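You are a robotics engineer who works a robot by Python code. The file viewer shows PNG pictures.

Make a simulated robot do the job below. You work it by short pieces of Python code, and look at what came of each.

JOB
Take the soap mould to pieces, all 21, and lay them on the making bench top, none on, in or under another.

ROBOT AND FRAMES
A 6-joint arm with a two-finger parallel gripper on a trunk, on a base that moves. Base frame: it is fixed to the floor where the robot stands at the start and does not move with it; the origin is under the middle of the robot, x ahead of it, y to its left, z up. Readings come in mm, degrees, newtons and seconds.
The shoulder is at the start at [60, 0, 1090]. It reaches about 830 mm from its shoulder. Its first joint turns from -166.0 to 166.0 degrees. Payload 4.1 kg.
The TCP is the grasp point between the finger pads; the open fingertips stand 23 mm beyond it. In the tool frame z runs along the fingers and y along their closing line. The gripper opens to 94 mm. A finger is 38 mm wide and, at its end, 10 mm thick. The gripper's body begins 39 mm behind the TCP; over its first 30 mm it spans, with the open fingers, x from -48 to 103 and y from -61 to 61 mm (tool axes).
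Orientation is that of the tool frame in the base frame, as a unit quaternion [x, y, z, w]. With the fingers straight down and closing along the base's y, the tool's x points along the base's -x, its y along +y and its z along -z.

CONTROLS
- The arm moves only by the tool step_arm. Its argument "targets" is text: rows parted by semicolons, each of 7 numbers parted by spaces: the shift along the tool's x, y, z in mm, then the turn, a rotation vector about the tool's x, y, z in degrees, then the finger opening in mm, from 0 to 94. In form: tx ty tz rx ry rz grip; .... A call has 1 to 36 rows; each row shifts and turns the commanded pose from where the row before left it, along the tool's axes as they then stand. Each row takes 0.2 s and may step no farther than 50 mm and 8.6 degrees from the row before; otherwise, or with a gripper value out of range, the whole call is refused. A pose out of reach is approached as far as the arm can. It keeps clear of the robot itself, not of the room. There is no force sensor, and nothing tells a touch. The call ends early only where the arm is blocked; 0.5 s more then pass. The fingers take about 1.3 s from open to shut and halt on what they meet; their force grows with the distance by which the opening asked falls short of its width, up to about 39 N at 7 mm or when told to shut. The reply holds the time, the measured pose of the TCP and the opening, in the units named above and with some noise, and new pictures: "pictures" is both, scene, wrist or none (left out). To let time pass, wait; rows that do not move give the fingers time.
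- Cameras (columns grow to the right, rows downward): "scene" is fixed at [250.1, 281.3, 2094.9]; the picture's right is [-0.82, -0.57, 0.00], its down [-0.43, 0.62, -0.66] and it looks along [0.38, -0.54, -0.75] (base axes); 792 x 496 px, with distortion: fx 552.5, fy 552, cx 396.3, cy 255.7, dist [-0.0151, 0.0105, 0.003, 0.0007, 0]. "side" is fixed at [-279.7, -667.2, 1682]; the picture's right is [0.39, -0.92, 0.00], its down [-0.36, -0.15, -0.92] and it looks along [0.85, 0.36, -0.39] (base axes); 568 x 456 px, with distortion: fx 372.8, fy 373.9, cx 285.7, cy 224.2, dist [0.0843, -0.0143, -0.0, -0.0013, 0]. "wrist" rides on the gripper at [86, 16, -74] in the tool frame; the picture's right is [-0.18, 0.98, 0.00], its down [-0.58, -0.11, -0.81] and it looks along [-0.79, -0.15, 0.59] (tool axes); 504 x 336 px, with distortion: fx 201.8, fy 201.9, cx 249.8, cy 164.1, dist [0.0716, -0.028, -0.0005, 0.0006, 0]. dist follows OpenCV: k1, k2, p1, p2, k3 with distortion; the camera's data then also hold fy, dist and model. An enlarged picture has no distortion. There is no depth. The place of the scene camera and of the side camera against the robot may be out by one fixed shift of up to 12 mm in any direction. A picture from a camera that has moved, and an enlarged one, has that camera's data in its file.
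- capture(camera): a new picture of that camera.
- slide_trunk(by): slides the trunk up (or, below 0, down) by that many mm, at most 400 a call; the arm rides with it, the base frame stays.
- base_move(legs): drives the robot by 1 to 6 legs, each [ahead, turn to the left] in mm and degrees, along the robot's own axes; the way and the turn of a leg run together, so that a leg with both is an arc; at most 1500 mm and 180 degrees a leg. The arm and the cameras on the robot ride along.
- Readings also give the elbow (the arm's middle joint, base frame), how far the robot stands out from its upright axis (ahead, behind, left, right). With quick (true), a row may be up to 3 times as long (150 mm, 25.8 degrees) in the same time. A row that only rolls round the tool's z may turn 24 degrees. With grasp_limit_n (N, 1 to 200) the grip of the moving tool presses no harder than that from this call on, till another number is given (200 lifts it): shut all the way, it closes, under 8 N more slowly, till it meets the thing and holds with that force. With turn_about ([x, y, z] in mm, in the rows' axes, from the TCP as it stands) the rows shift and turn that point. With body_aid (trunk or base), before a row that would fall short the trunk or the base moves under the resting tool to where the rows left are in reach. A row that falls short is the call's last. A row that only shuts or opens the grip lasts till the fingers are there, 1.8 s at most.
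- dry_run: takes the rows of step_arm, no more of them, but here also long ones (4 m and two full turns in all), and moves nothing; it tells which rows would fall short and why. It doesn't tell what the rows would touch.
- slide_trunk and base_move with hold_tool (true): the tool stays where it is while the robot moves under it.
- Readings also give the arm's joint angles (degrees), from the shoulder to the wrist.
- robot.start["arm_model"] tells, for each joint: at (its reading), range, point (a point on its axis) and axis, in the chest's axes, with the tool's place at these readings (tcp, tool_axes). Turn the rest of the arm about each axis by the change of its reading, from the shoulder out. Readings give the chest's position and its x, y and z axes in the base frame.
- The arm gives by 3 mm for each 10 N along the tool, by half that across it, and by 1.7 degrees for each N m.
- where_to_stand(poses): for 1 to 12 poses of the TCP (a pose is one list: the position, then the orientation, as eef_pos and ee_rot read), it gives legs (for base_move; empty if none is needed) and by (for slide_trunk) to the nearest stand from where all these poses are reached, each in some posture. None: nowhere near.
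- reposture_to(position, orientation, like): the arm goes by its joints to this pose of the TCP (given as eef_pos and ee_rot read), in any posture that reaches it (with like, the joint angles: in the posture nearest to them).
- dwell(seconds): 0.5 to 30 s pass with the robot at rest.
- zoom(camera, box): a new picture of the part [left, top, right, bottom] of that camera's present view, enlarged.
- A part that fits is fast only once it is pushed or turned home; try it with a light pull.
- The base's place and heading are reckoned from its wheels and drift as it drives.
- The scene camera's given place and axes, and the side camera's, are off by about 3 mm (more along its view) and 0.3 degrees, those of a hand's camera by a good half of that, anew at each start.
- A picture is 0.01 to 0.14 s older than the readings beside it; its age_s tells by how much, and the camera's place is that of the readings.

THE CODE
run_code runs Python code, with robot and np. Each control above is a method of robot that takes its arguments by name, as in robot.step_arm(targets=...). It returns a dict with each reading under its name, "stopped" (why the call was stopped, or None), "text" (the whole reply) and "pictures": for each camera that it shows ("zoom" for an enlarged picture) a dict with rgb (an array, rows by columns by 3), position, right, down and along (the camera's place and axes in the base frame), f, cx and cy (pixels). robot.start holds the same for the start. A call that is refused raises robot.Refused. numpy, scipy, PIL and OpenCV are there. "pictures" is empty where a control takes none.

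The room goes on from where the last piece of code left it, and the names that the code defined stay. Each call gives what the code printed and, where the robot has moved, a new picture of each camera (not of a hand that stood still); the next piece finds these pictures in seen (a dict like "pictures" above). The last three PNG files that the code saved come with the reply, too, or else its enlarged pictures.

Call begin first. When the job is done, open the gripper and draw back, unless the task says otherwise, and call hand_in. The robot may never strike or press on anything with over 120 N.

Request:
begin()

```text
The code runs in /workdir/runs/start0.
time: 0.0
eef_pos: [151.7, -360.4, 1099.7]
ee_rot: [0.001, 1.0, 0.0, 0.0]
width: 93.8
joint angles: [75.6, 3.6, 0.0, 113.5, 0.0, 62.8, -75.6]
elbow: [75.7, -53.2, 1399.3]
trunk travel left (down, up): [-520.0, 70.0]
robot x, y, heading: [0.9, 1.2, 0.2]
stands out: [255.0, 255.0, 275.0, 421.0]
chest position: [-0.4, -0.3, 1090.1]
chest axes: [[1.0, 0.0, 0.0], [0.0, 1.0, 0.0], [0.0, 0.0, 1.0]]
at 0 s; pictures: scene, wrist, side
```

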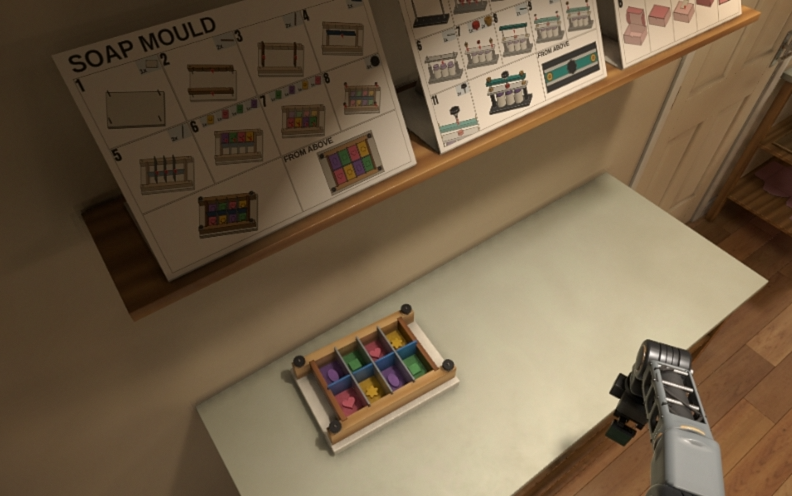

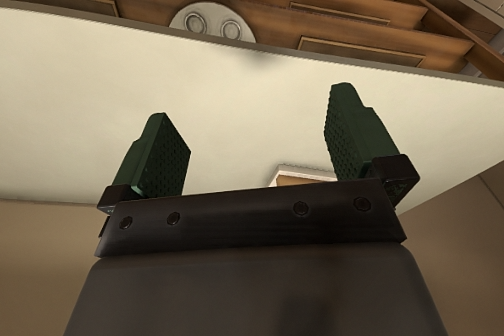

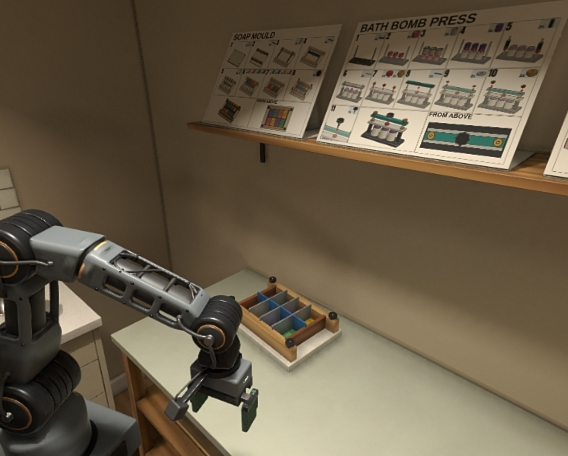

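```python
from PIL import Image
print({k:(v if k not in('pictures',) else list(v)) for k,v in robot.start.items()})
def save(p,name):
    Image.fromarray(p['rgb']).save(name)
r=robot.zoom(camera='scene',box=[50,0,420,290]); save(r['pictures']['zoom'],'a.png'); print(r['pictures']['zoom']['rgb'].shape)
r=robot.zoom(camera='scene',box=[280,290,470,460]); save(r['pictures']['zoom'],'b.png')
r=robot.zoom(camera='side',box=[230,265,350,375]); save(r['pictures']['zoom'],'c.png')
print(r['text'])
```

```text
{'stopped': None, 'text': 'time: 0.0\neef_pos: [151.7, -360.4, 1099.7]\nee_rot: [0.001, 1.0, 0.0, 0.0]\nwidth: 93.8\njoint angles: [75.6, 3.6, 0.0, 113.5, 0.0, 62.8, -75.6]\nelbow: [75.7, -53.2, 1399.3]\ntrunk travel left (down, up): [-520.0, 70.0]\nrobot x, y, heading: [0.9, 1.2, 0.2]\nstands out: [255.0, 255.0, 275.0, 421.0]\nchest position: [-0.4, -0.3, 1090.1]\nchest axes: [[1.0, 0.0, 0.0], [0.0, 1.0, 0.0], [0.0, 0.0, 1.0]]', 'time': 0.0, 'eef_pos': [151.7, -360.4, 1099.7], 'ee_rot': [0.001, 1.0, 0.0, 0.0], 'width': 93.8, 'joint angles': [75.6, 3.6, 0.0, 113.5, 0.0, 62.8, -75.6], 'elbow': [75.7, -53.2, 1399.3], 'trunk travel left (down, up)': [-520.0, 70.0], 'robot x, y, heading': [0.9, 1.2, 0.2], 'stands out': [255.0, 255.0, 275.0, 421.0], 'chest position': [-0.4, -0.3, 1090.1], 'chest axes': [[1.0, 0.0, 0.0], [0.0, 1.0, 0.0], [0.0, 0.0, 1.0]], 'pictures': ['scene', 'wrist', 'side'], 'arm_model': {'at': [75.65, 3.62, 0.0, 113.55, 0.0, 62.83, -75.64], 'range': [[-164.0, 164.0], [-84.0, 118.0], [0.0, 0.0], [2.0, 147.0], [-164.0, 164.0], [-115.0, 115.0], [-172.0, 172.0]], 'point': [[60.0, 0.0, -160.8], [60.0, 0.0, 0.1], [61.5, -5.7, 93.5], [73.9, -54.1, 309.3], [101.8, -163.0, 292.3], [152.3, -360.5, 187.8], [152.3, -360.5, 117.8]], 'axis': [[0.0, 0.0, -1.0], [0.9688, 0.2479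, 0.0], [0.0, 0.0, 0.0], [0.9688, 0.2479, 0.0], [0.2206, -0.8619, -0.4565], [0.9688, 0.248, -0.0001], [-0.0001, -0.0001, -1.0]], 'slides': [False, False, False, False, False, False, False], 'tcp': [152.3, -360.5, 10.8], 'tool_axes': [[-1.0, 0.0, 0.0001], [0.0, 1.0, -0.0001], [-0.0001, -0.0001, -1.0]]}}
(498, 792, 3)
4.20 times; it has an f, cx and cy of its own
at 0 s; pictures: a.png, b.png, c.png
```

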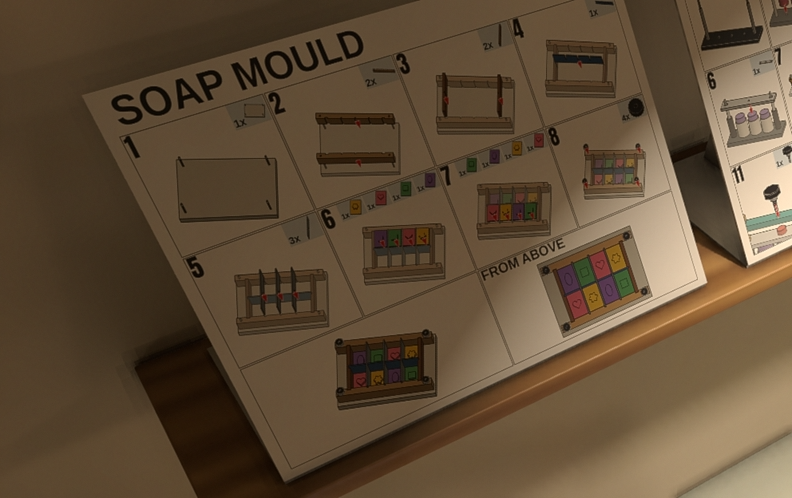

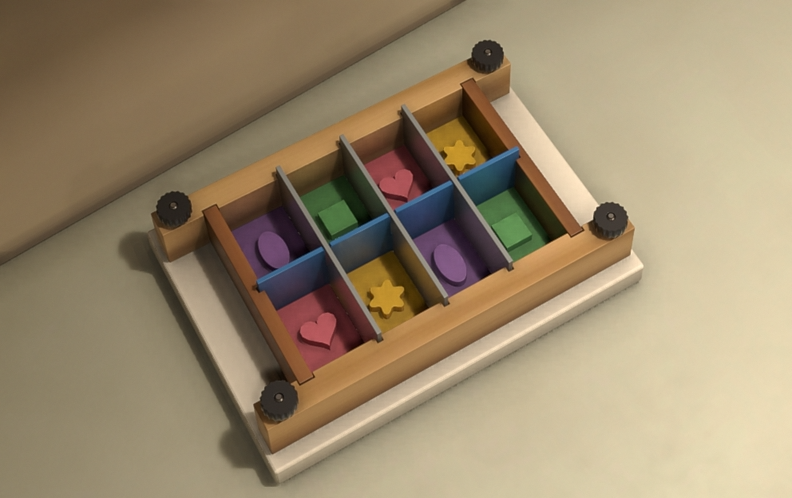

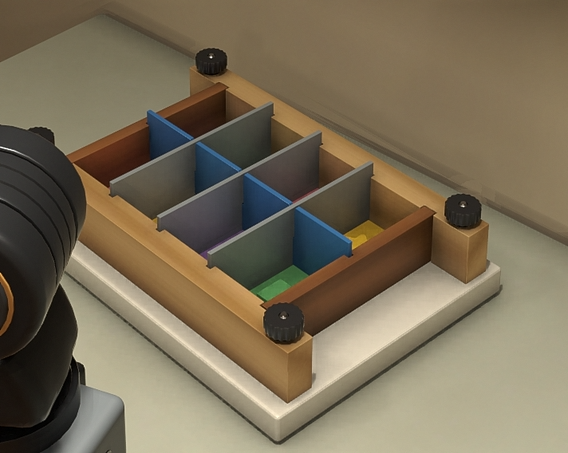

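```python
def zs(cam,box,name,gain=1.0):
    r=robot.zoom(camera=cam,box=box); p=r['pictures']['zoom']
    im=np.clip(p['rgb'].astype(float)*gain,0,255).astype(np.uint8)
    Image.fromarray(im).save(name); return p
zs('scene',[75,40,245,140],'a.png',2.2)
zs('scene',[235,0,395,110],'b.png',2.2)
zs('scene',[115,100,285,210],'c.png',2.2)
```

```text
at 0 s; pictures: a.png, b.png, c.png
```

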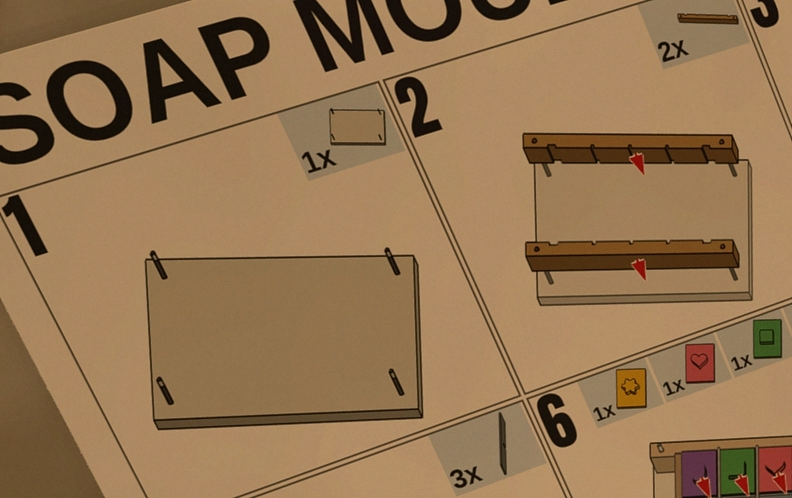

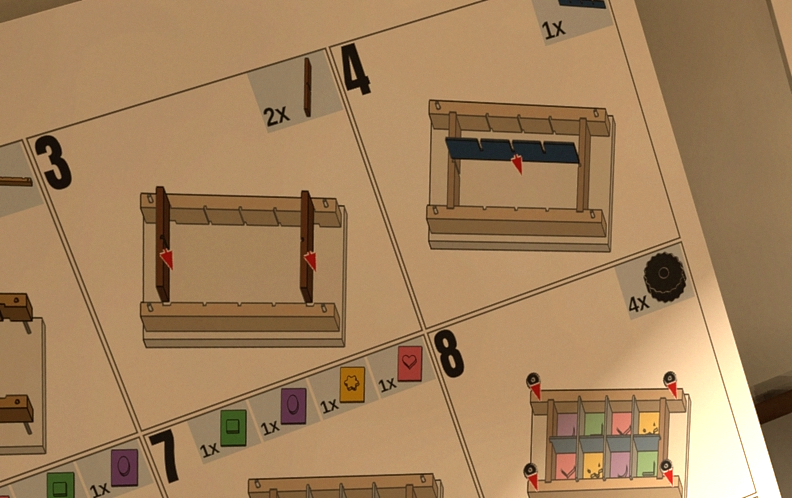

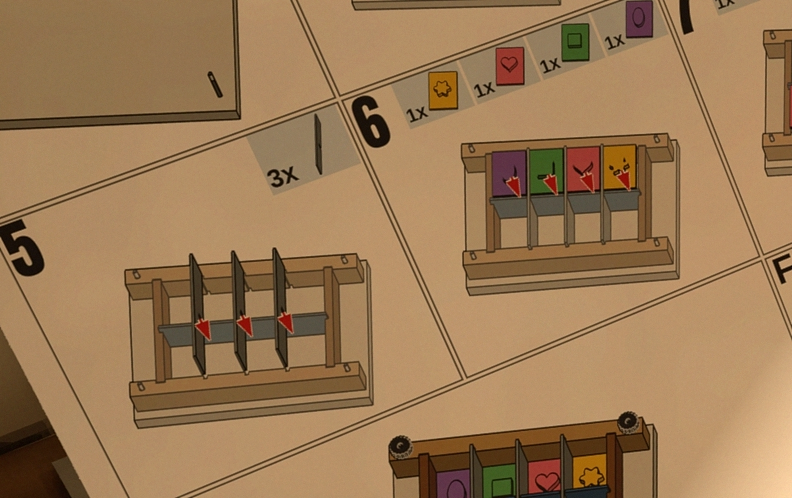

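```python
zs('scene',[255,50,400,145],'a.png',2.2)
zs('scene',[180,120,400,250],'b.png',2.2)
zs('side',[205,25,345,140],'c.png',1.8)
```

```text
at 0 s; pictures: a.png, b.png, c.png
```

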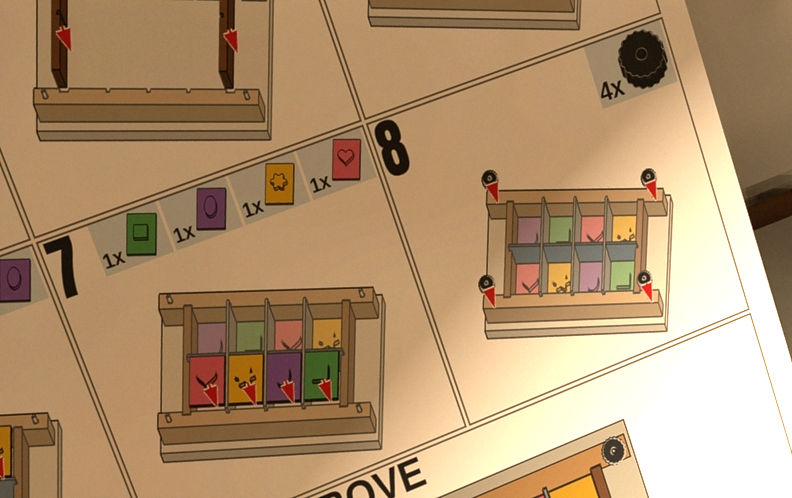

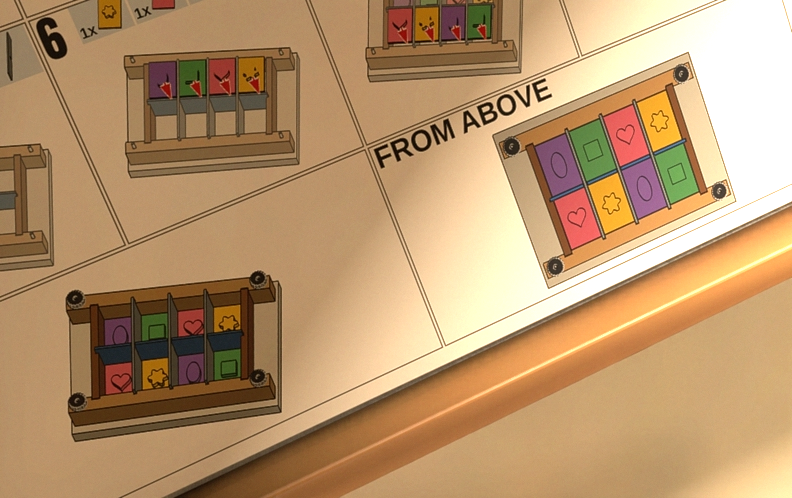

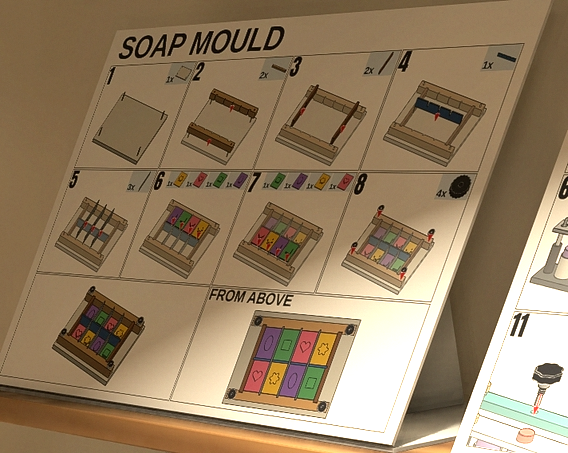

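```python
import cv2
from scipy.spatial.transform import Rotation as Rot
np.set_printoptions(precision=1,suppress=True,linewidth=160)
for k,p in robot.start['pictures'].items(): print(k,{a:b for a,b in p.items() if a!='rgb'})
def ray(p,u,v):
    fx=p['f']; fy=p.get('fy',fx)
    if p.get('dist') is not None:
        K=np.array([[fx,0,p['cx']],[0,fy,p['cy']],[0,0,1]])
        x,y=cv2.undistortPoints(np.array([[[u,v]]],float),K,np.array(p['dist'],float))[0,0]
    else: x,y=(u-p['cx'])/fx,(v-p['cy'])/fy
    d=x*np.array(p['right'])+y*np.array(p['down'])+np.array(p['along'])
    return np.array(p['position'],float),d/np.linalg.norm(d)
def onz(p,u,v,z):
    o,d=ray(p,u,v); return o+d*(z-o[2])/d[2]
def tri(*obs):
    A=np.zeros((3,3));b=np.zeros(3);rs=[]
    for p,u,v in obs:
        o,d=ray(p,u,v);M=np.eye(3)-np.outer(d,d);A+=M;b+=M@o;rs.append((o,M))
    X=np.linalg.solve(A,b)
    return X,np.array([np.linalg.norm(M@(X-o)) for o,M in rs])
def proj(p,X):
    X=np.atleast_2d(np.array(X,float))-np.array(p['position'])
    c=np.stack([X@np.array(p['right']),X@np.array(p['down']),X@np.array(p['along'])],1)
    fx=p['f']; fy=p.get('fy',fx)
    K=np.array([[fx,0,p['cx']],[0,fy,p['cy']],[0,0,1]])
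    d=np.array(p['dist'],float) if p.get('dist') is not None else np.zeros(5)
    return cv2.projectPoints(c,np.zeros(3),np.zeros(3),K,d)[0][:,0]
A=zs('scene',[280,290,470,460],'a.png'); B=zs('side',[230,265,350,375],'b.png')
print({a:b for a,b in A.items() if a!='rgb'})
for n,a,b in [('far-right nut',(488,52),(463,205)),('near-right',(610,216),(283,316)),('far-left',(174,205),(210,57))]:
    print(n,tri((A,*a),(B,*b)))
print('base corner',tri((A,643,266),(B,277,416)), tri((A,642,281),(B,277,442)))
S=robot.start['pictures']['scene'];D=robot.start['pictures']['side']
print('bench far left',tri((S,197,405),(D,245,269)))
```

```text
scene {'position': array([ 250.1,  281.3, 2094.9]), 'right': array([-0.8, -0.6,  0. ]), 'down': array([-0.4,  0.6, -0.7]), 'along': array([ 0.4, -0.5, -0.8]), 'f': 552.5, 'cx': 396.3, 'cy': 255.7, 'fy': 552.0, 'dist': array([-0.,  0.,  0.,  0.,  0.]), 'model': 'radial', 'age_s': 0.086}
wrist {'position': array([  66.1, -344.3, 1175.8]), 'right': array([0.2, 1. , 0. ]), 'down': array([ 0.6, -0.1,  0.8]), 'along': array([ 0.8, -0.1, -0.6]), 'f': 201.8, 'cx': 249.8, 'cy': 164.1, 'fy': 201.9, 'dist': array([ 0.1, -0. , -0. ,  0. ,  0. ]), 'model': 'radial', 'age_s': 0.03}
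side {'position': array([-279.7, -667.2, 1682. ]), 'right': array([ 0.4, -0.9,  0. ]), 'down': array([-0.4, -0.2, -0.9]), 'along': array([ 0.8,  0.4, -0.4]), 'f': 372.8, 'cx': 285.7, 'cy': 224.2, 'fy': 373.9, 'dist': array([ 0.1, -0. , -0. , -0. ,  0. ]), 'model': 'radial', 'age_s': 0.084}
{'position': array([ 250.1,  281.3, 2094.9]), 'right': array([-0.8, -0.6,  0. ]), 'down': array([-0.4,  0.6, -0.7]), 'along': array([ 0.4, -0.5, -0.8]), 'f': 1619.1, 'cx': 458.6, 'cy': -100.5, 'age_s': 0.086}
far-right nut (array([ 702.5, -415.3,  947.4]), array([3.5, 3.5]))
near-right (array([ 530.4, -336.7,  947.8]), array([3.7, 3.7]))
far-left (array([ 824.7, -143.6,  947.6]), array([4.4, 4.4]))
base corner (array([ 498.8, -345.1,  887.9]), array([3., 3.])) (array([ 497.6, -345. ,  864.9]), array([2.3, 2.3]))
bench far left (array([982.5,  61.1, 863.6]), array([8.6, 8.6]))
at 0 s; pictures: a.png, b.png
```

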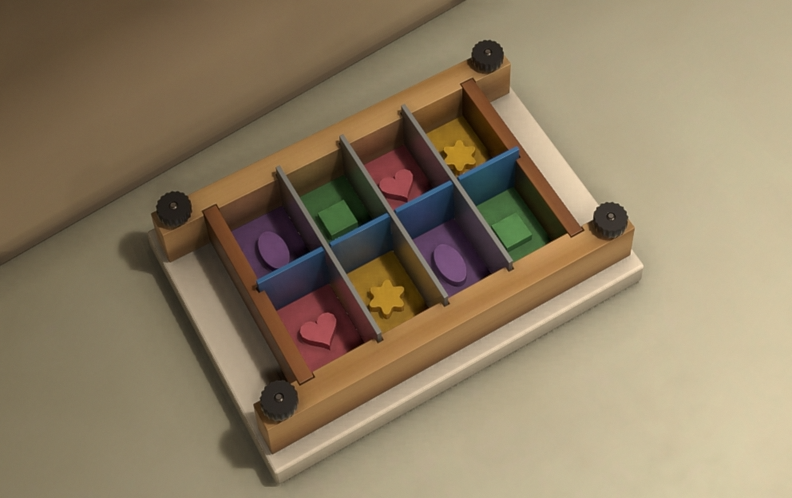

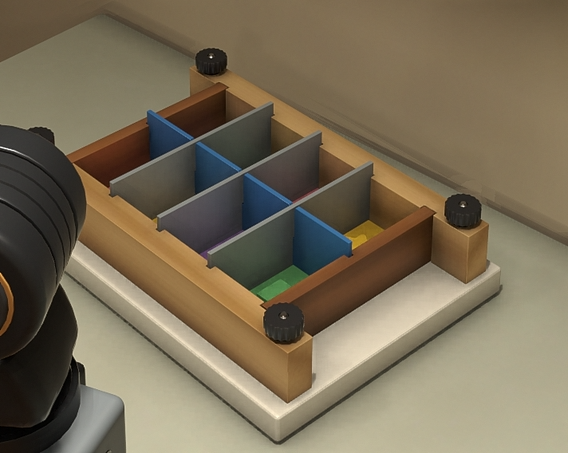

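```python
np.set_printoptions(precision=2,suppress=True,linewidth=160)
for n,uv in dict(farleft=(197,405),farright=(607,173),nearright=(768,282),near=(512,495),left=(240,495)).items(): print(n,onz(S,*uv,864))
for n,uv in dict(farleft=(245,269),nearleft=(111,335),near=(222,455),far=(567,428)).items(): print(n,onz(D,*uv,864))
print('shelf',tri((S,134,319),(D,187,126)))
def topview(p,z,xr,yr,s=1.0,grid=100):
    xs=np.arange(xr[1],xr[0],-1/s); ys=np.arange(yr[1],yr[0],-1/s)
    Y,X=np.meshgrid(ys,xs); P=np.stack([X.ravel(),Y.ravel(),np.full(X.size,z)],1)
    c=P-p['position']; c=np.stack([c@p['right'],c@p['down'],c@p['along']],1)
    x=c[:,0]/c[:,2];y=c[:,1]/c[:,2]
    if p.get('dist') is not None:
        k1,k2,p1,p2,k3=p['dist'];r2=x*x+y*y;f=1+k1*r2+k2*r2**2+k3*r2**3
        bad=r2>2.6
        x,y=x*f+2*p1*x*y+p2*(r2+2*x*x),y*f+p1*(r2+2*y*y)+2*p2*x*y
        x[bad]=-99
    x[c[:,2]<1]=-99
    u=(x*p['f']+p['cx']).reshape(X.shape).astype(np.float32);v=(y*p.get('fy',p['f'])+p['cy']).reshape(X.shape).astype(np.float32)
    im=cv2.remap(p['rgb'],u,v,cv2.INTER_CUBIC)
    if grid:
        ov=im.copy()
        for gx in range(int(np.ceil(xr[0]/grid))*grid,int(xr[1]),grid):
            r=int(round((xr[1]-gx)*s));cv2.line(ov,(0,r),(im.shape[1],r),(0,255,255),1);cv2.putText(im,str(gx),(2,r-2),0,.4,(255,0,0),1);cv2.putText(ov,str(gx),(2,r-2),0,.4,(255,0,0),1)
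        for gy in range(int(np.ceil(yr[0]/grid))*grid,int(yr[1]),grid):
            c_=int(round((yr[1]-gy)*s));cv2.line(ov,(c_,0),(c_,im.shape[0]),(0,255,255),1);cv2.putText(im,str(gy),(c_+2,12),0,.4,(255,0,0),1);cv2.putText(ov,str(gy),(c_+2,12),0,.4,(255,0,0),1)
        im=cv2.addWeighted(im,.7,ov,.3,0)
    return im
Image.fromarray(topview(S,864,(-300,1100),(-1500,400),.6)).save('a.png')
Image.fromarray(topview(D,864,(-300,1100),(-1500,400),.6)).save('b.png')
```

```text
farleft [990.45  55.49 864.  ]
farright [  492.59 -1335.27   864.  ]
nearright [  -59.73 -1137.05   864.  ]
near [ 274.33 -189.    864.  ]
left [754.59 145.24 864.  ]
farleft [969.66  61.69 864.  ]
nearleft [424.7  254.95 864.  ]
near [ 214.63 -299.28  864.  ]
far [  613.82 -1021.75   864.  ]
shelf (array([ 770.16,  136.96, 1496.03]), array([1.88, 1.88]))
at 0 s; pictures: a.png, b.png
```

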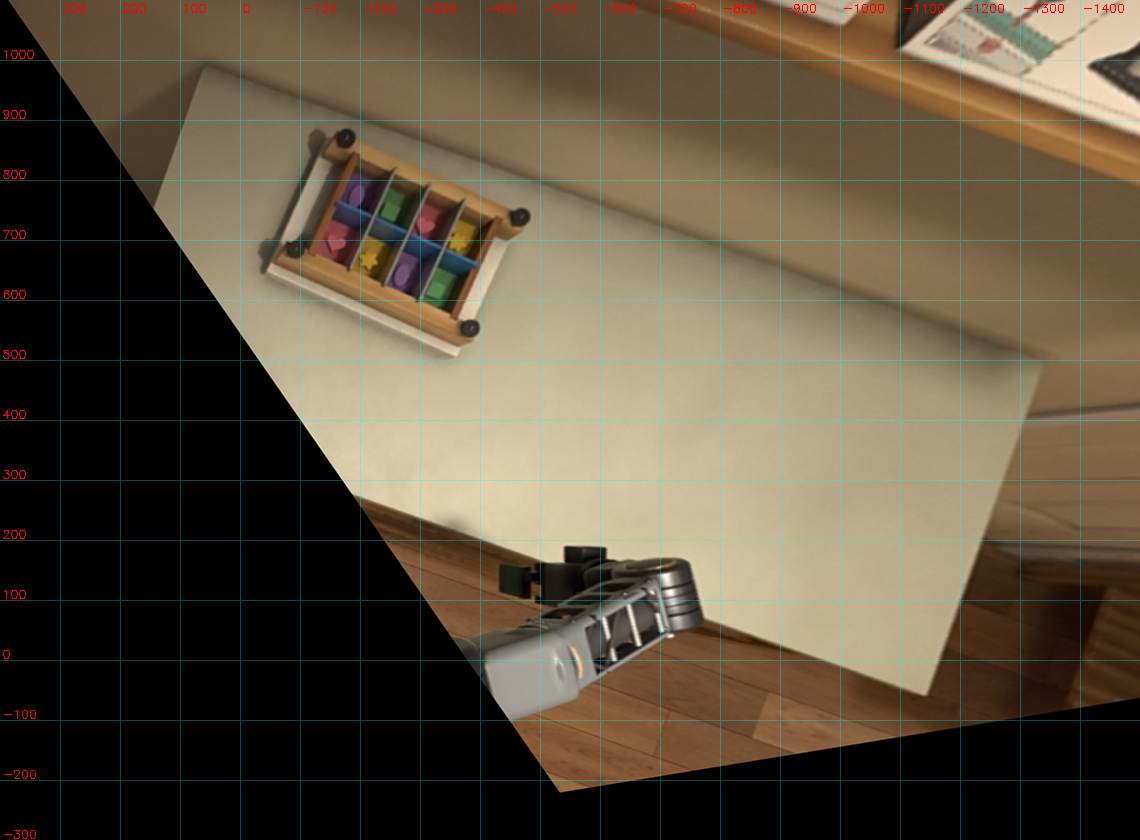

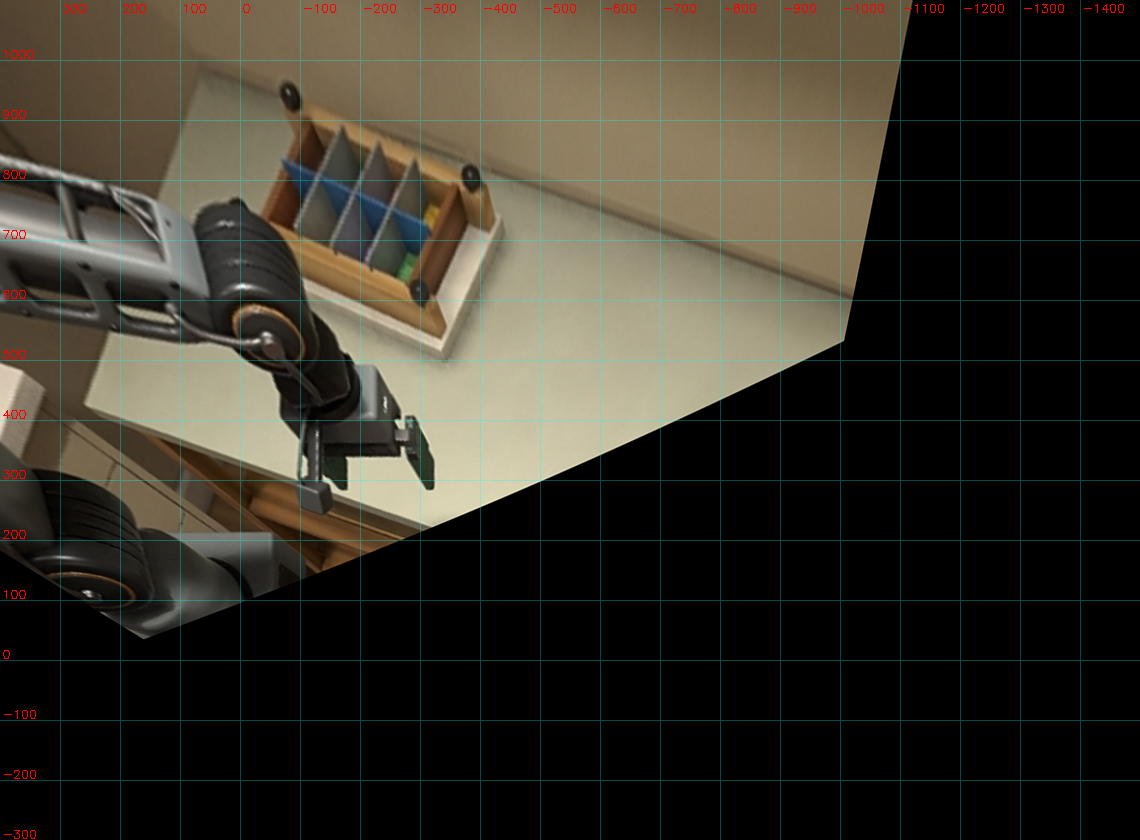

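```python
zs('side',[0,256,250,456],'a.png',1.6)
zs('wrist',[0,0,504,140],'b.png',1.3)
zs('scene',[335,48,390,118],'c.png',1.8)
def Rdown(yaw):
    # yaw: heading of the direction that the wrist camera looks to (tool -x)
    return Rot.from_euler('z',yaw,degrees=True)*Rot.from_quat([0,1,0,0])
q=list(Rdown(-24).as_quat())
for P in ([702,-415,960],[825,-144,960],[530,-337,960],[652,-65,960]):
    try: print(P,robot.where_to_stand(poses=[P+q])['text'])
    except Exception as e: print(e)
```

```text
[702, -415, 960] legs: None
by: None
[825, -144, 960] legs: None
by: None
[530, -337, 960] legs: [[0.0, -90.0], [150.0, 0.0], [0.0, 75.0]]
by: 0.0
[652, -65, 960] legs: [[0.0, 45.0], [106.1, 0.0], [0.0, -60.0]]
by: 0.0
at 0 s; pictures: scene, wrist, side, a.png, b.png, c.png
```

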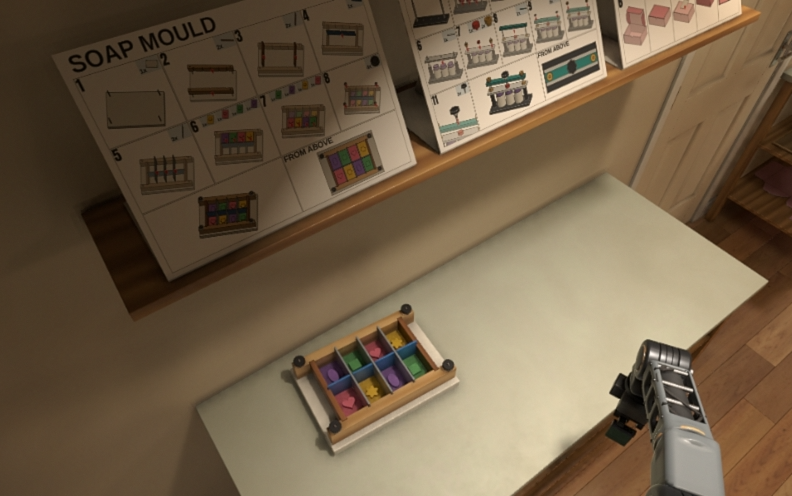

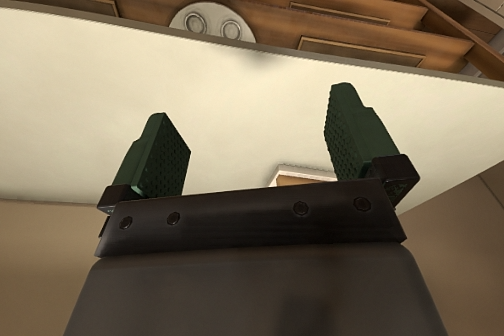

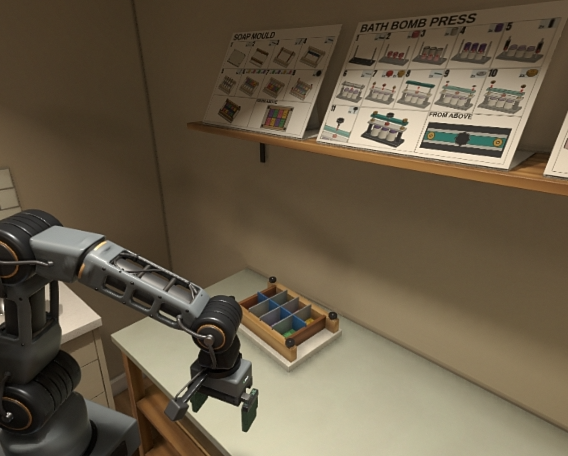

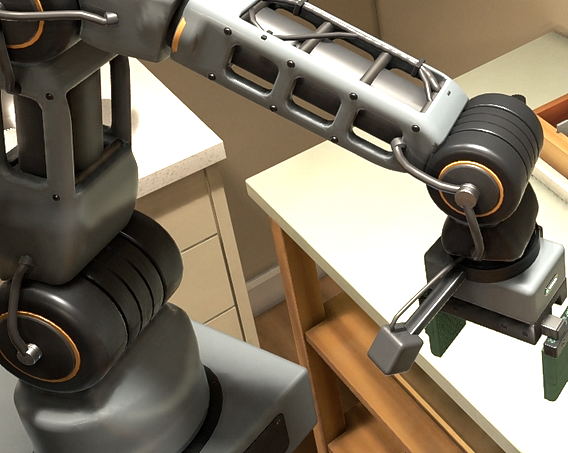

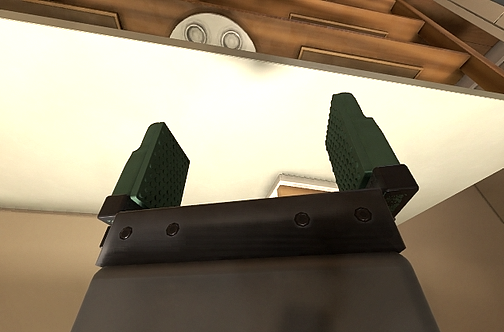

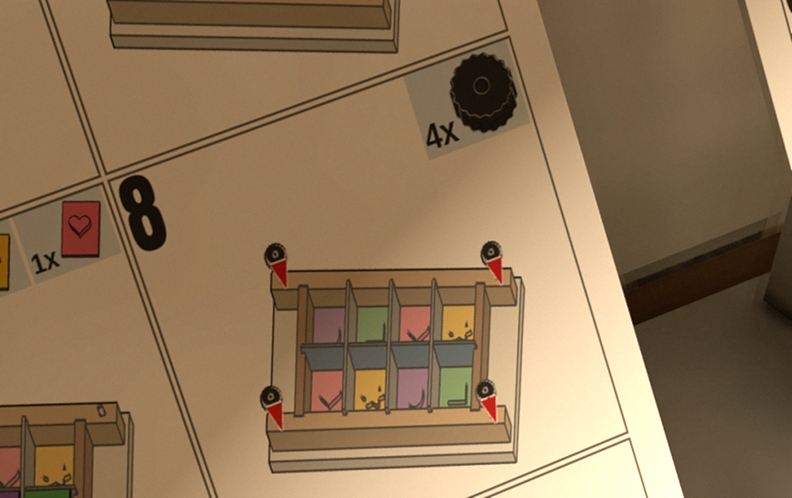

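```python
class St: pass
st=St(); st.P=np.array([152.0,-360.5,1100.3]); st.R=Rot.from_quat([0,1,0,0]); st.g=94.; st.last=robot.start
def meas(r): return np.array(r['eef_pos'],float),Rot.from_quat(r['ee_rot'])
def rows_for(way,P,R,g,step=40,astep=7.5):
    rows=[]
    for w in way:
        P1=np.array(w.get('P',P),float); R1=w.get('R',R); g1=w.get('g',g)
        s=w.get('step',step); a=w.get('astep',astep)
        rv=(R.inv()*R1).as_rotvec()
        if 'roll' in w: rv=np.array([0,0,np.radians(w['roll'])]); R1=R*Rot.from_rotvec(rv)
        n=max(w.get('n',1),int(np.ceil(np.linalg.norm(P1-P)/s-1e-6)),int(np.ceil(np.degrees(np.linalg.norm(rv))/a-1e-6)))
        Rp=R
        for i in range(1,n+1):
            d=Rp.inv().apply((P1-P)/n); gi=g+(g1-g)*i/n if w.get('gramp') else g1
            Rp=R*Rot.from_rotvec(rv*i/n)
            rows.append((list(d)+list(np.degrees(rv/n))+[gi],P+(P1-P)*i/n,Rp))
        P,R,g=P1,R1,g1
    return rows
def fmt(rows): return '; '.join(' '.join('%.3f'%x for x in r[0]) for r in rows)
def show(r):
    P,R=meas(r); e=np.degrees((R*st.R.inv()).as_rotvec())
    print('t %.1f P'%r['time'],P,'err',P-st.P,'rot err',e,'w',r['width'],'j',r['joint angles'],'stop',r['stopped'])
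class Stop(Exception): pass
def go(*way,pics='none',quiet=False,step=40,astep=7.5,**kw):
    rows=rows_for(way,st.P,st.R,st.g,step,astep)
    for i in range(0,len(rows),36):
        ch=rows[i:i+36]
        r=robot.step_arm(targets=fmt(ch),pictures=pics if i+36>=len(rows) else 'none',**kw)
        st.last=r; st.P,st.R,st.g=ch[-1][1],ch[-1][2],ch[-1][0][6]
        if r['stopped']:
            show(r); print(r['text']); st.P,st.R=meas(r); raise Stop(r['stopped'])
    if not quiet: show(r)
    return r
def dry(*way):
    rows=rows_for(way,st.P,st.R,st.g,300,45)
    r=robot.dry_run(targets=fmt(rows)); print(r['text']); return r
W=dict
Rl=Rdown(110)*Rot.from_euler('y',25,degrees=True)
print(Rl.apply([-0.79,-0.15,0.59]))
dry(W(P=[120,-430,1150],R=Rl))
```

```text
[-0.02  0.49 -0.87]
would fall short: row 3 (row 3: joint 6 at its end (1 is at the shoulder); short by 16.0 mm and 19.0 degrees; another posture of the arm reaches the last pose; with body_aid the robot looks for a place from which the rows are in reach)
at 0 s; pictures: scene, wrist, side
```

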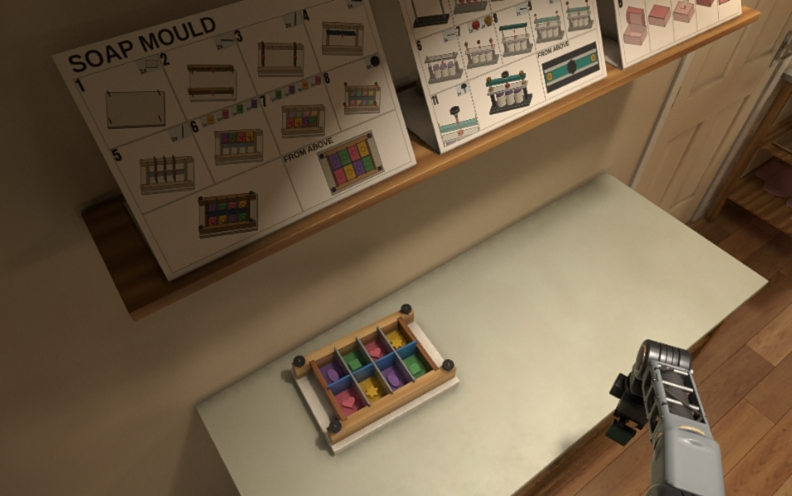

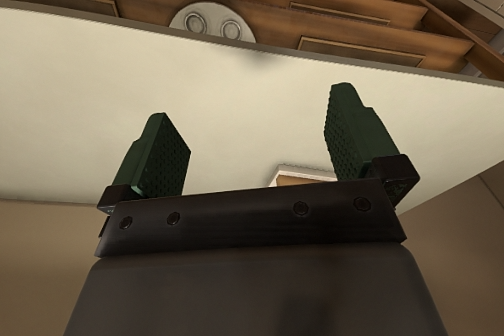

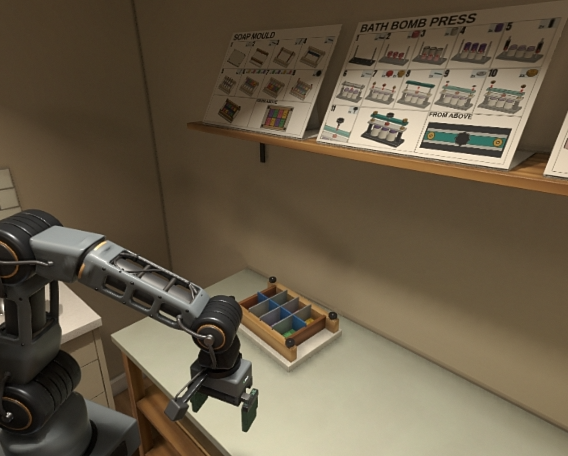

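```python
Rl=Rdown(65)*Rot.from_euler('y',20,degrees=True)
dry(W(P=[90,-380,1150],R=Rl))
r=go(W(P=[90,-380,1150],R=Rl))
```

```text
every row is in reach
t 2.5 P [  88.7 -380.4 1152.1] err [-1.3 -0.4  2.1] rot err [ 0.08  0.14 -0.01] w 93.8 j [80.4, -6.2, 0.0, 117.1, -14.1, 53.3, -138.5] stop None
at 2 s; pictures: scene, wrist, side
```

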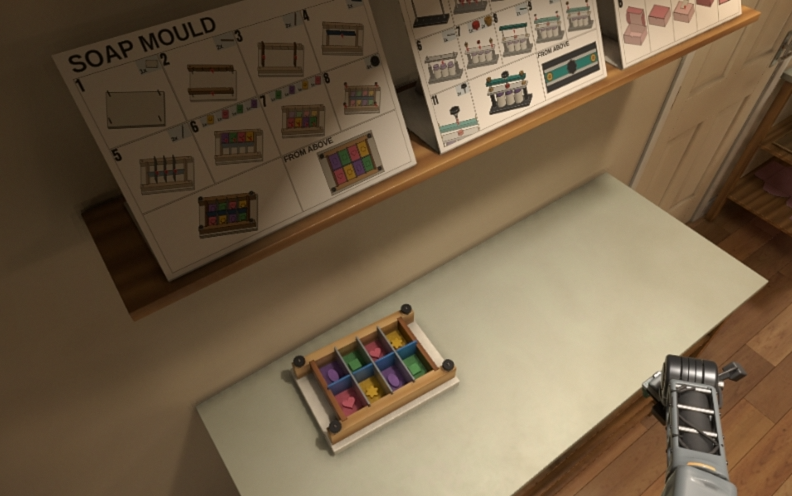

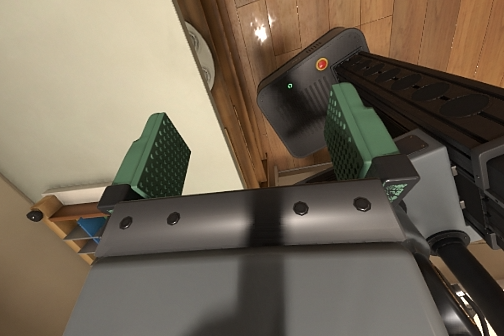

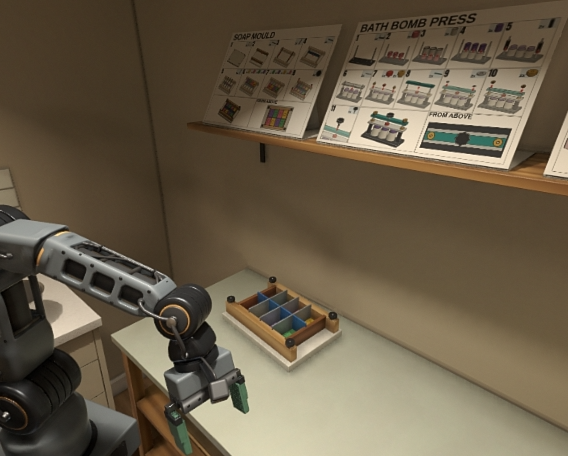

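```python
p=zs('wrist',[170,0,420,200],'a.png',1.3)
Image.fromarray(topview(seen['wrist'],200,(-500,700),(-800,700),.6)).save('b.png')
print(r['text'])
```

```text
time: 2.5
eef_pos: [88.7, -380.4, 1152.1]
ee_rot: [-0.529, 0.83, -0.092, -0.147]
width: 93.8
joint angles: [80.4, -6.2, 0.0, 117.1, -14.1, 53.3, -138.5]
elbow: [62.5, -0.6, 1406.2]
joints allow a turn about the tool's z of: [310.0, -30.0]
trunk travel left (down, up): [-520.0, 70.0]
robot x, y, heading: [0.9, 1.2, 0.2]
stands out: [255.0, 255.0, 275.0, 450.0]
chest position: [-0.5, -0.1, 1090.1]
chest axes: [[1.0, 0.0, 0.0001], [0.0, 1.0, -0.0002], [-0.0001, 0.0002, 1.0]]
at 2 s; pictures: a.png, b.png
```

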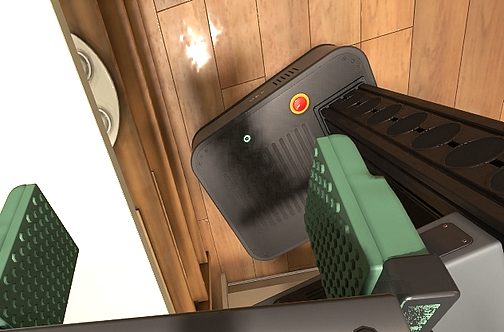

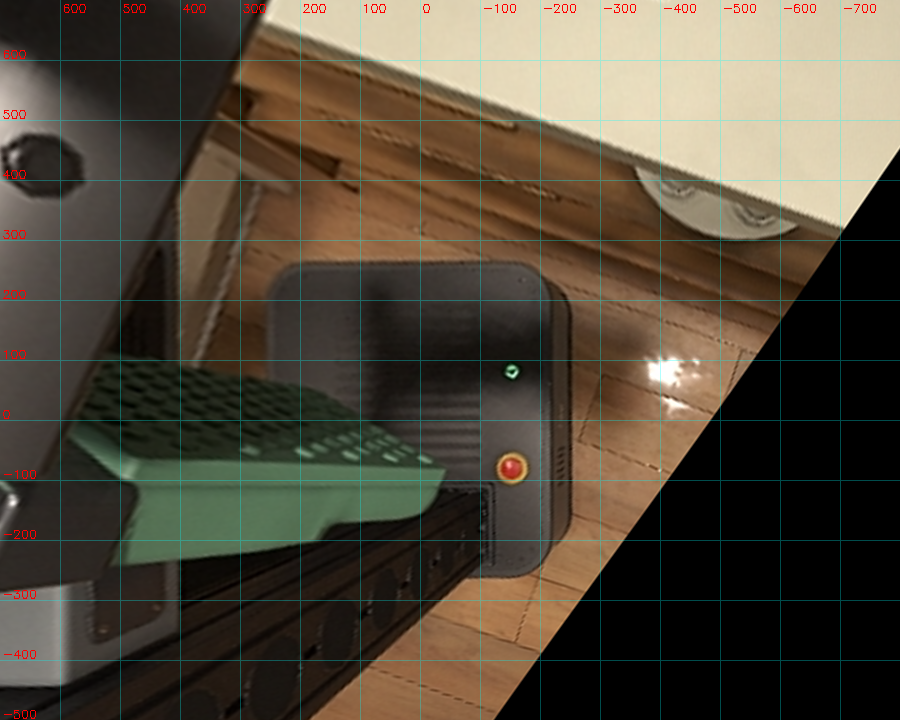

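```python
go(W(P=[60,-400,1200],R=Rdown(-40)),W(P=[-100,-380,1250],R=Rdown(-150)),W(R=Rdown(-200)*Rot.from_euler('y',-15,degrees=True)))
```

```text
t 10.7 P [-100.7 -381.7 1250.5] err [-0.7 -1.7  0.5] rot err [ 0.13 -0.08 -0.12] w 93.8 j [106.6, 7.3, 0.0, 84.5, -15.0, 89.2, 93.9] stop None
at 11 s; pictures: scene, wrist, side
```

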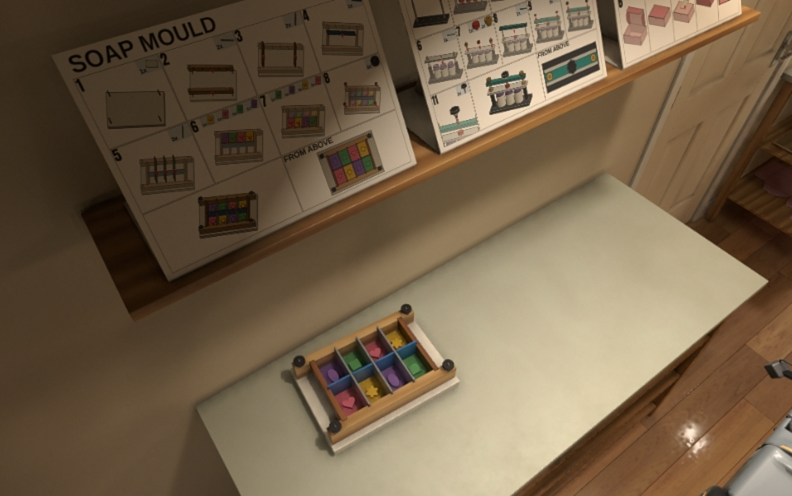

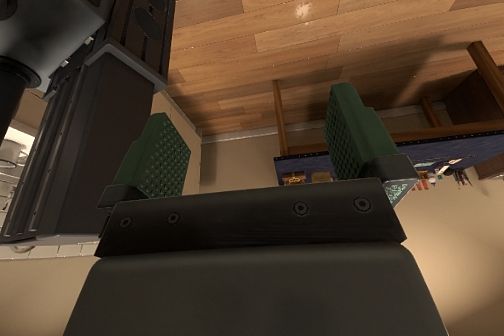

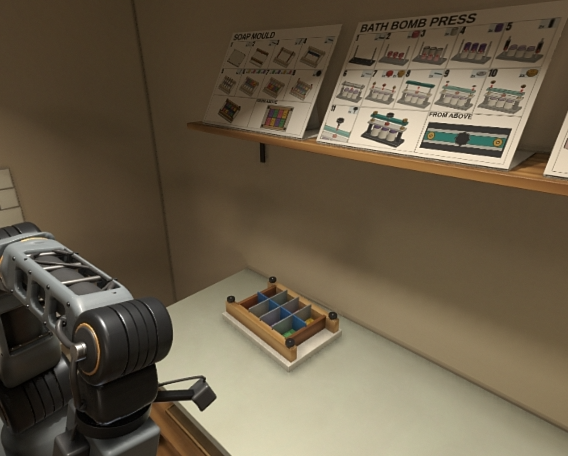

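```python
NV=np.array([np.cos(np.radians(-19.7)),np.sin(np.radians(-19.7)),0]); TV=np.array([-NV[1],NV[0],0])
def nt(P): return np.array([np.dot(P,NV),np.dot(P,TV),P[2]])
def B_(n,t,z): return n*NV+t*TV+np.array([0,0,z])
w=seen['wrist']
for uv in [(276,82),(474,45),(426,98),(202,136),(165,92)]: print(uv,nt(onz(w,*uv,0)))
print('table edge',nt(onz(w,274,158,750)))
go(W(R=Rdown(-150)),W(P=[200,-330,1200],R=Rdown(-60)),W(P=[400,-100,1150],R=Rdown(-20)))
```

```text
(276, 82) [-1279.61  -436.73     0.  ]
(474, 45) [-1277.91 -1875.98     0.  ]
(426, 98) [-1879.52 -1884.01     0.  ]
(202, 136) [-1981.86   541.97     0.  ]
(165, 92) [-1174.95   542.23     0.  ]
table edge [-1175.12  -361.76   750.  ]
t 16.5 P [ 400.7 -100.5 1147.1] err [ 0.7 -0.5 -2.9] rot err [0.   0.   0.08] w 93.8 j [16.5, -2.0, 0.0, 111.6, 0.0, 70.4, 3.5] stop None
at 16 s; pictures: scene, wrist, side
```

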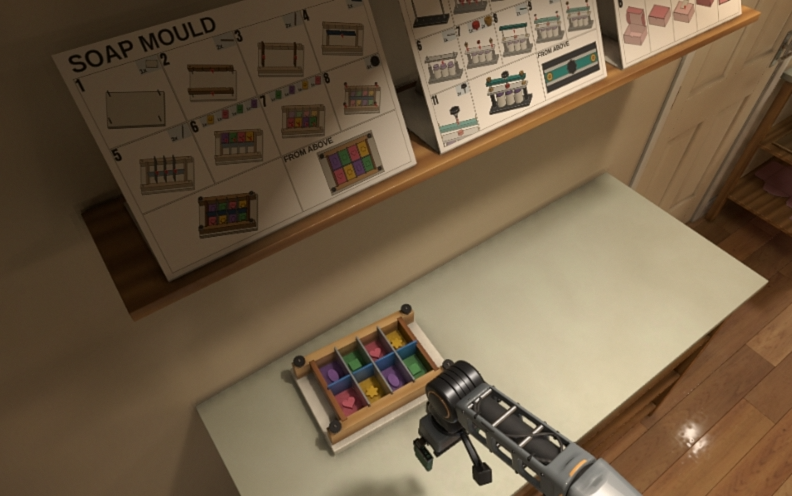

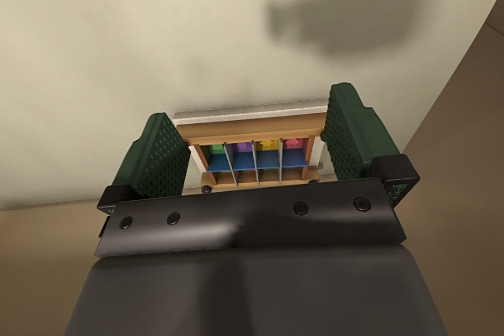

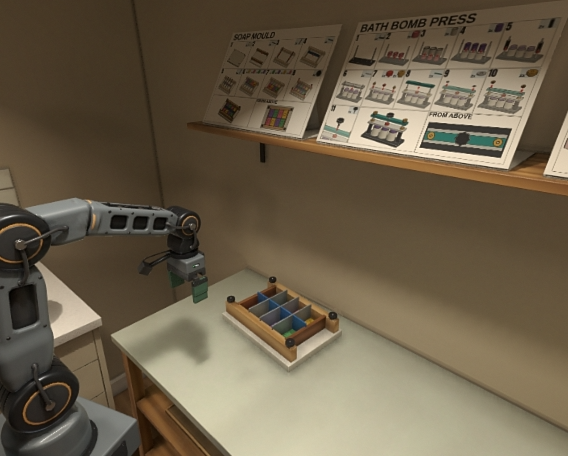

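```python
r=robot.base_move(legs=[[-300,0],[0,-40],[290,0],[0,20.1]]); print(r['text'])
print({a:b for a,b in r['pictures']['scene'].items() if a!='rgb'})
```

```text
time: 23.3
eef_pos: [253.2, -423.0, 1147.6]
ee_rot: [0.351, 0.937, 0.0, 0.001]
width: 93.8
joint angles: [16.6, -2.1, 0.0, 111.7, 0.1, 70.3, 3.4]
elbow: [-8.4, -222.6, 1404.7]
trunk travel left (down, up): [-520.0, 70.0]
robot x, y, heading: [-83.8, -192.4, -20.9]
stands out: [450.0, 260.0, 275.0, 268.0]
chest position: [-84.4, -186.8, 1088.7]
chest axes: [[0.9338, -0.3579, 0.0002], [0.3579, 0.9338, -0.0001], [-0.0001, 0.0001, 1.0]]
{'position': array([ 250.1,  281.3, 2094.9]), 'right': array([-0.82, -0.57,  0.  ]), 'down': array([-0.43,  0.62, -0.66]), 'along': array([ 0.38, -0.54, -0.75]), 'f': 552.5, 'cx': 396.3, 'cy': 255.7, 'fy': 552.0, 'dist': array([-0.02,  0.01,  0.  ,  0.  ,  0.  ]), 'model': 'radial', 'age_s': 0.092}
at 23 s; pictures: scene, wrist, side
```

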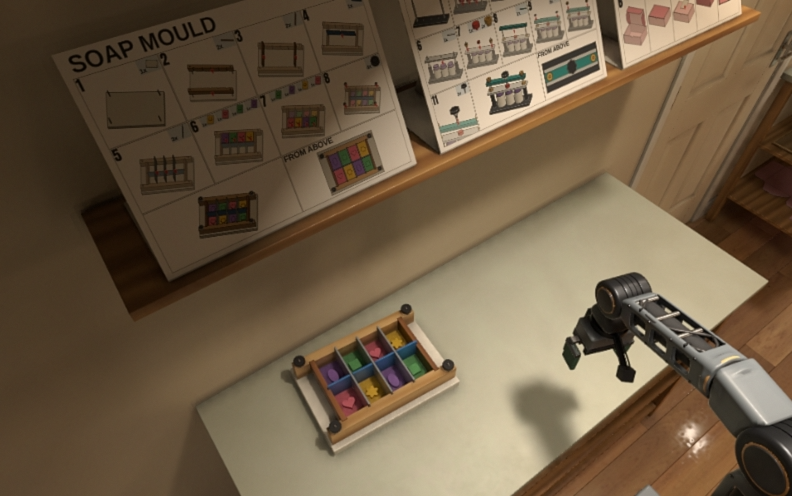

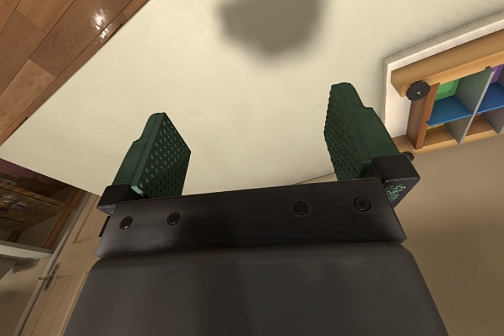

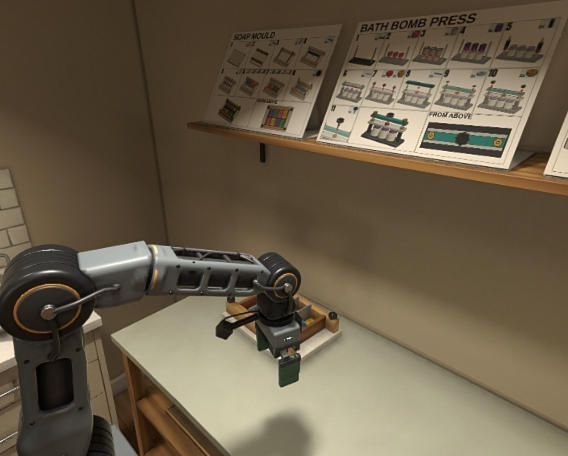

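```python
r=robot.base_move(legs=[[0,1.2],[62,0]]); print(r['text'])
def resync(n=4):
    Ps=[];Qs=[]
    for i in range(n):
        r=robot.dwell(seconds=0.5); P,R=meas(r); Ps.append(P);Qs.append(R.as_quat())
    st.last=r
    print('noise',np.std(Ps,0))
    return np.mean(Ps,0),Rot.from_quat(Qs).mean()
st.P,st.R=resync()
print(st.P,nt(st.P),st.R.as_quat())
```

```text
time: 25.0
eef_pos: [318.5, -437.2, 1148.0]
ee_rot: [0.339, 0.941, 0.001, 0.001]
width: 93.8
joint angles: [16.6, -2.1, 0.0, 111.7, 0.1, 70.3, 3.4]
elbow: [51.9, -242.5, 1402.3]
trunk travel left (down, up): [-520.0, 70.0]
robot x, y, heading: [-25.1, -206.7, -19.8]
stands out: [450.0, 256.0, 275.0, 268.0]
chest position: [-24.5, -207.8, 1089.4]
chest axes: [[0.9418, -0.3363, 0.0003], [0.3363, 0.9418, 0.0], [-0.0002, 0.0001, 1.0]]
noise [0. 0. 0.]
[ 318.6 -437.3 1147.9] [ 447.36 -304.31 1147.9 ] [0.34 0.94 0.   0.  ]
at 27 s; pictures: scene, wrist, side
```

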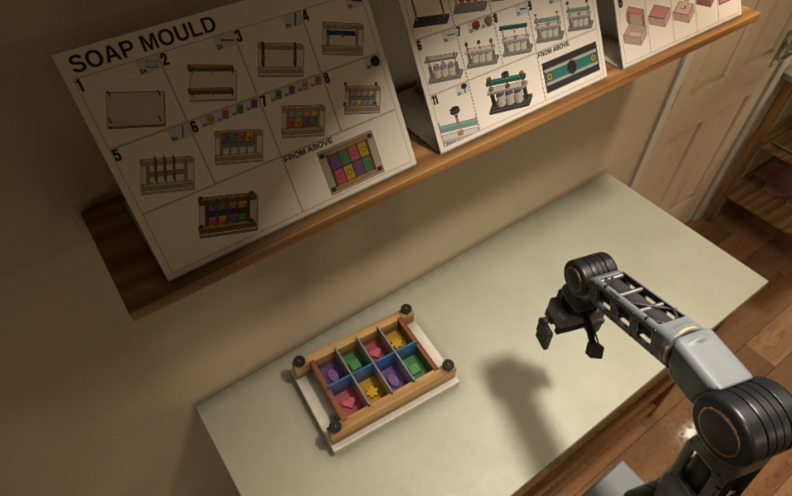

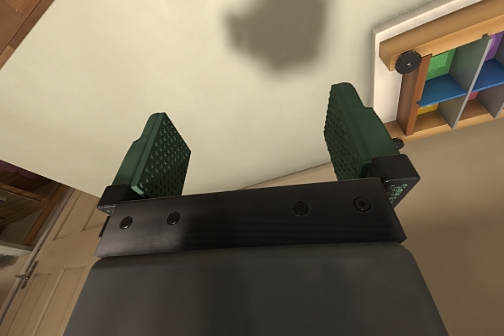

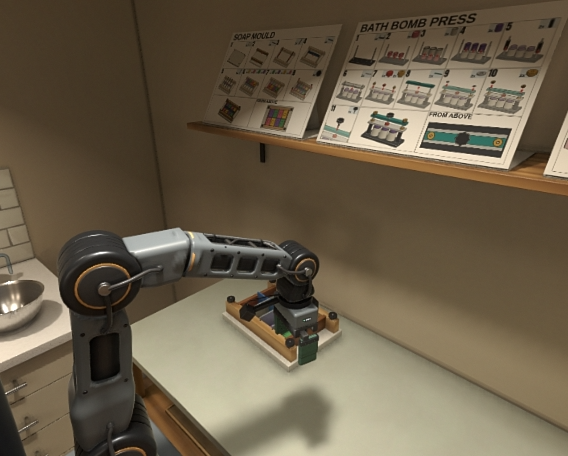

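```python
def RD(yaw=0,pitch=0,roll=0):  # yaw relative to the bench normal
    return Rdown(yaw-19.7)*Rot.from_euler('y',pitch,degrees=True)*Rot.from_euler('x',roll,degrees=True)
def wz(name=None,box=(90,0,414,216),gain=1.0):
    p=robot.zoom(camera='wrist',box=list(box))['pictures']['zoom']
    if name:
        im=np.clip(p['rgb'].astype(float)*gain,0,255).astype(np.uint8)
        Image.fromarray(cv2.resize(im,None,fx=2,fy=2,interpolation=cv2.INTER_CUBIC)).save(name)
    return p
V={}
go(W(P=B_(590,-120,1080),R=RD(0,10))); robot.dwell(seconds=.5); V[1]=wz('a.png')
go(W(P=B_(590,60,1080),R=RD(0,10))); robot.dwell(seconds=.5); V[2]=wz('b.png')
go(W(P=B_(640,-200,1060),R=RD(70,10))); robot.dwell(seconds=.5); V[3]=wz('c.png')
print({a:b for a,b in V[3].items() if a!='rgb'},V[3]['rgb'].shape)
```

```text
t 28.9 P [ 513.8 -315.4 1078.3] err [-1.22 -3.54 -1.7 ] rot err [-0.04  0.37  0.05] w 93.8 j [-8.8, 31.4, 0.0, 79.3, 1.4, 79.5, 8.5] stop None
t 30.9 P [ 576.1 -143.4 1077.5] err [ 0.41 -1.   -2.5 ] rot err [-0.22  0.06 -0.06] w 93.8 j [-27.0, 43.6, 0.0, 59.1, 4.5, 86.4, 26.4] stop None
t 33.9 P [ 533.  -405.5 1059.4] err [-2.12 -1.46 -0.6 ] rot err [ 0.06 -0.08  0.21] w 93.8 j [-3.1, 36.7, 0.0, 73.9, -9.5, 73.6, -63.9] stop None
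{'position': array([ 475.6, -449.6, 1148. ]), 'right': array([-0.64,  0.77, -0.03]), 'down': array([0.54, 0.48, 0.69]), 'along': array([ 0.55,  0.43, -0.72]), 'f': 318.6, 'cx': 249.0, 'cy': 250.1, 'age_s': 0.017} (332, 504, 3)
at 34 s; pictures: scene, wrist, side, a.png, b.png, c.png
```

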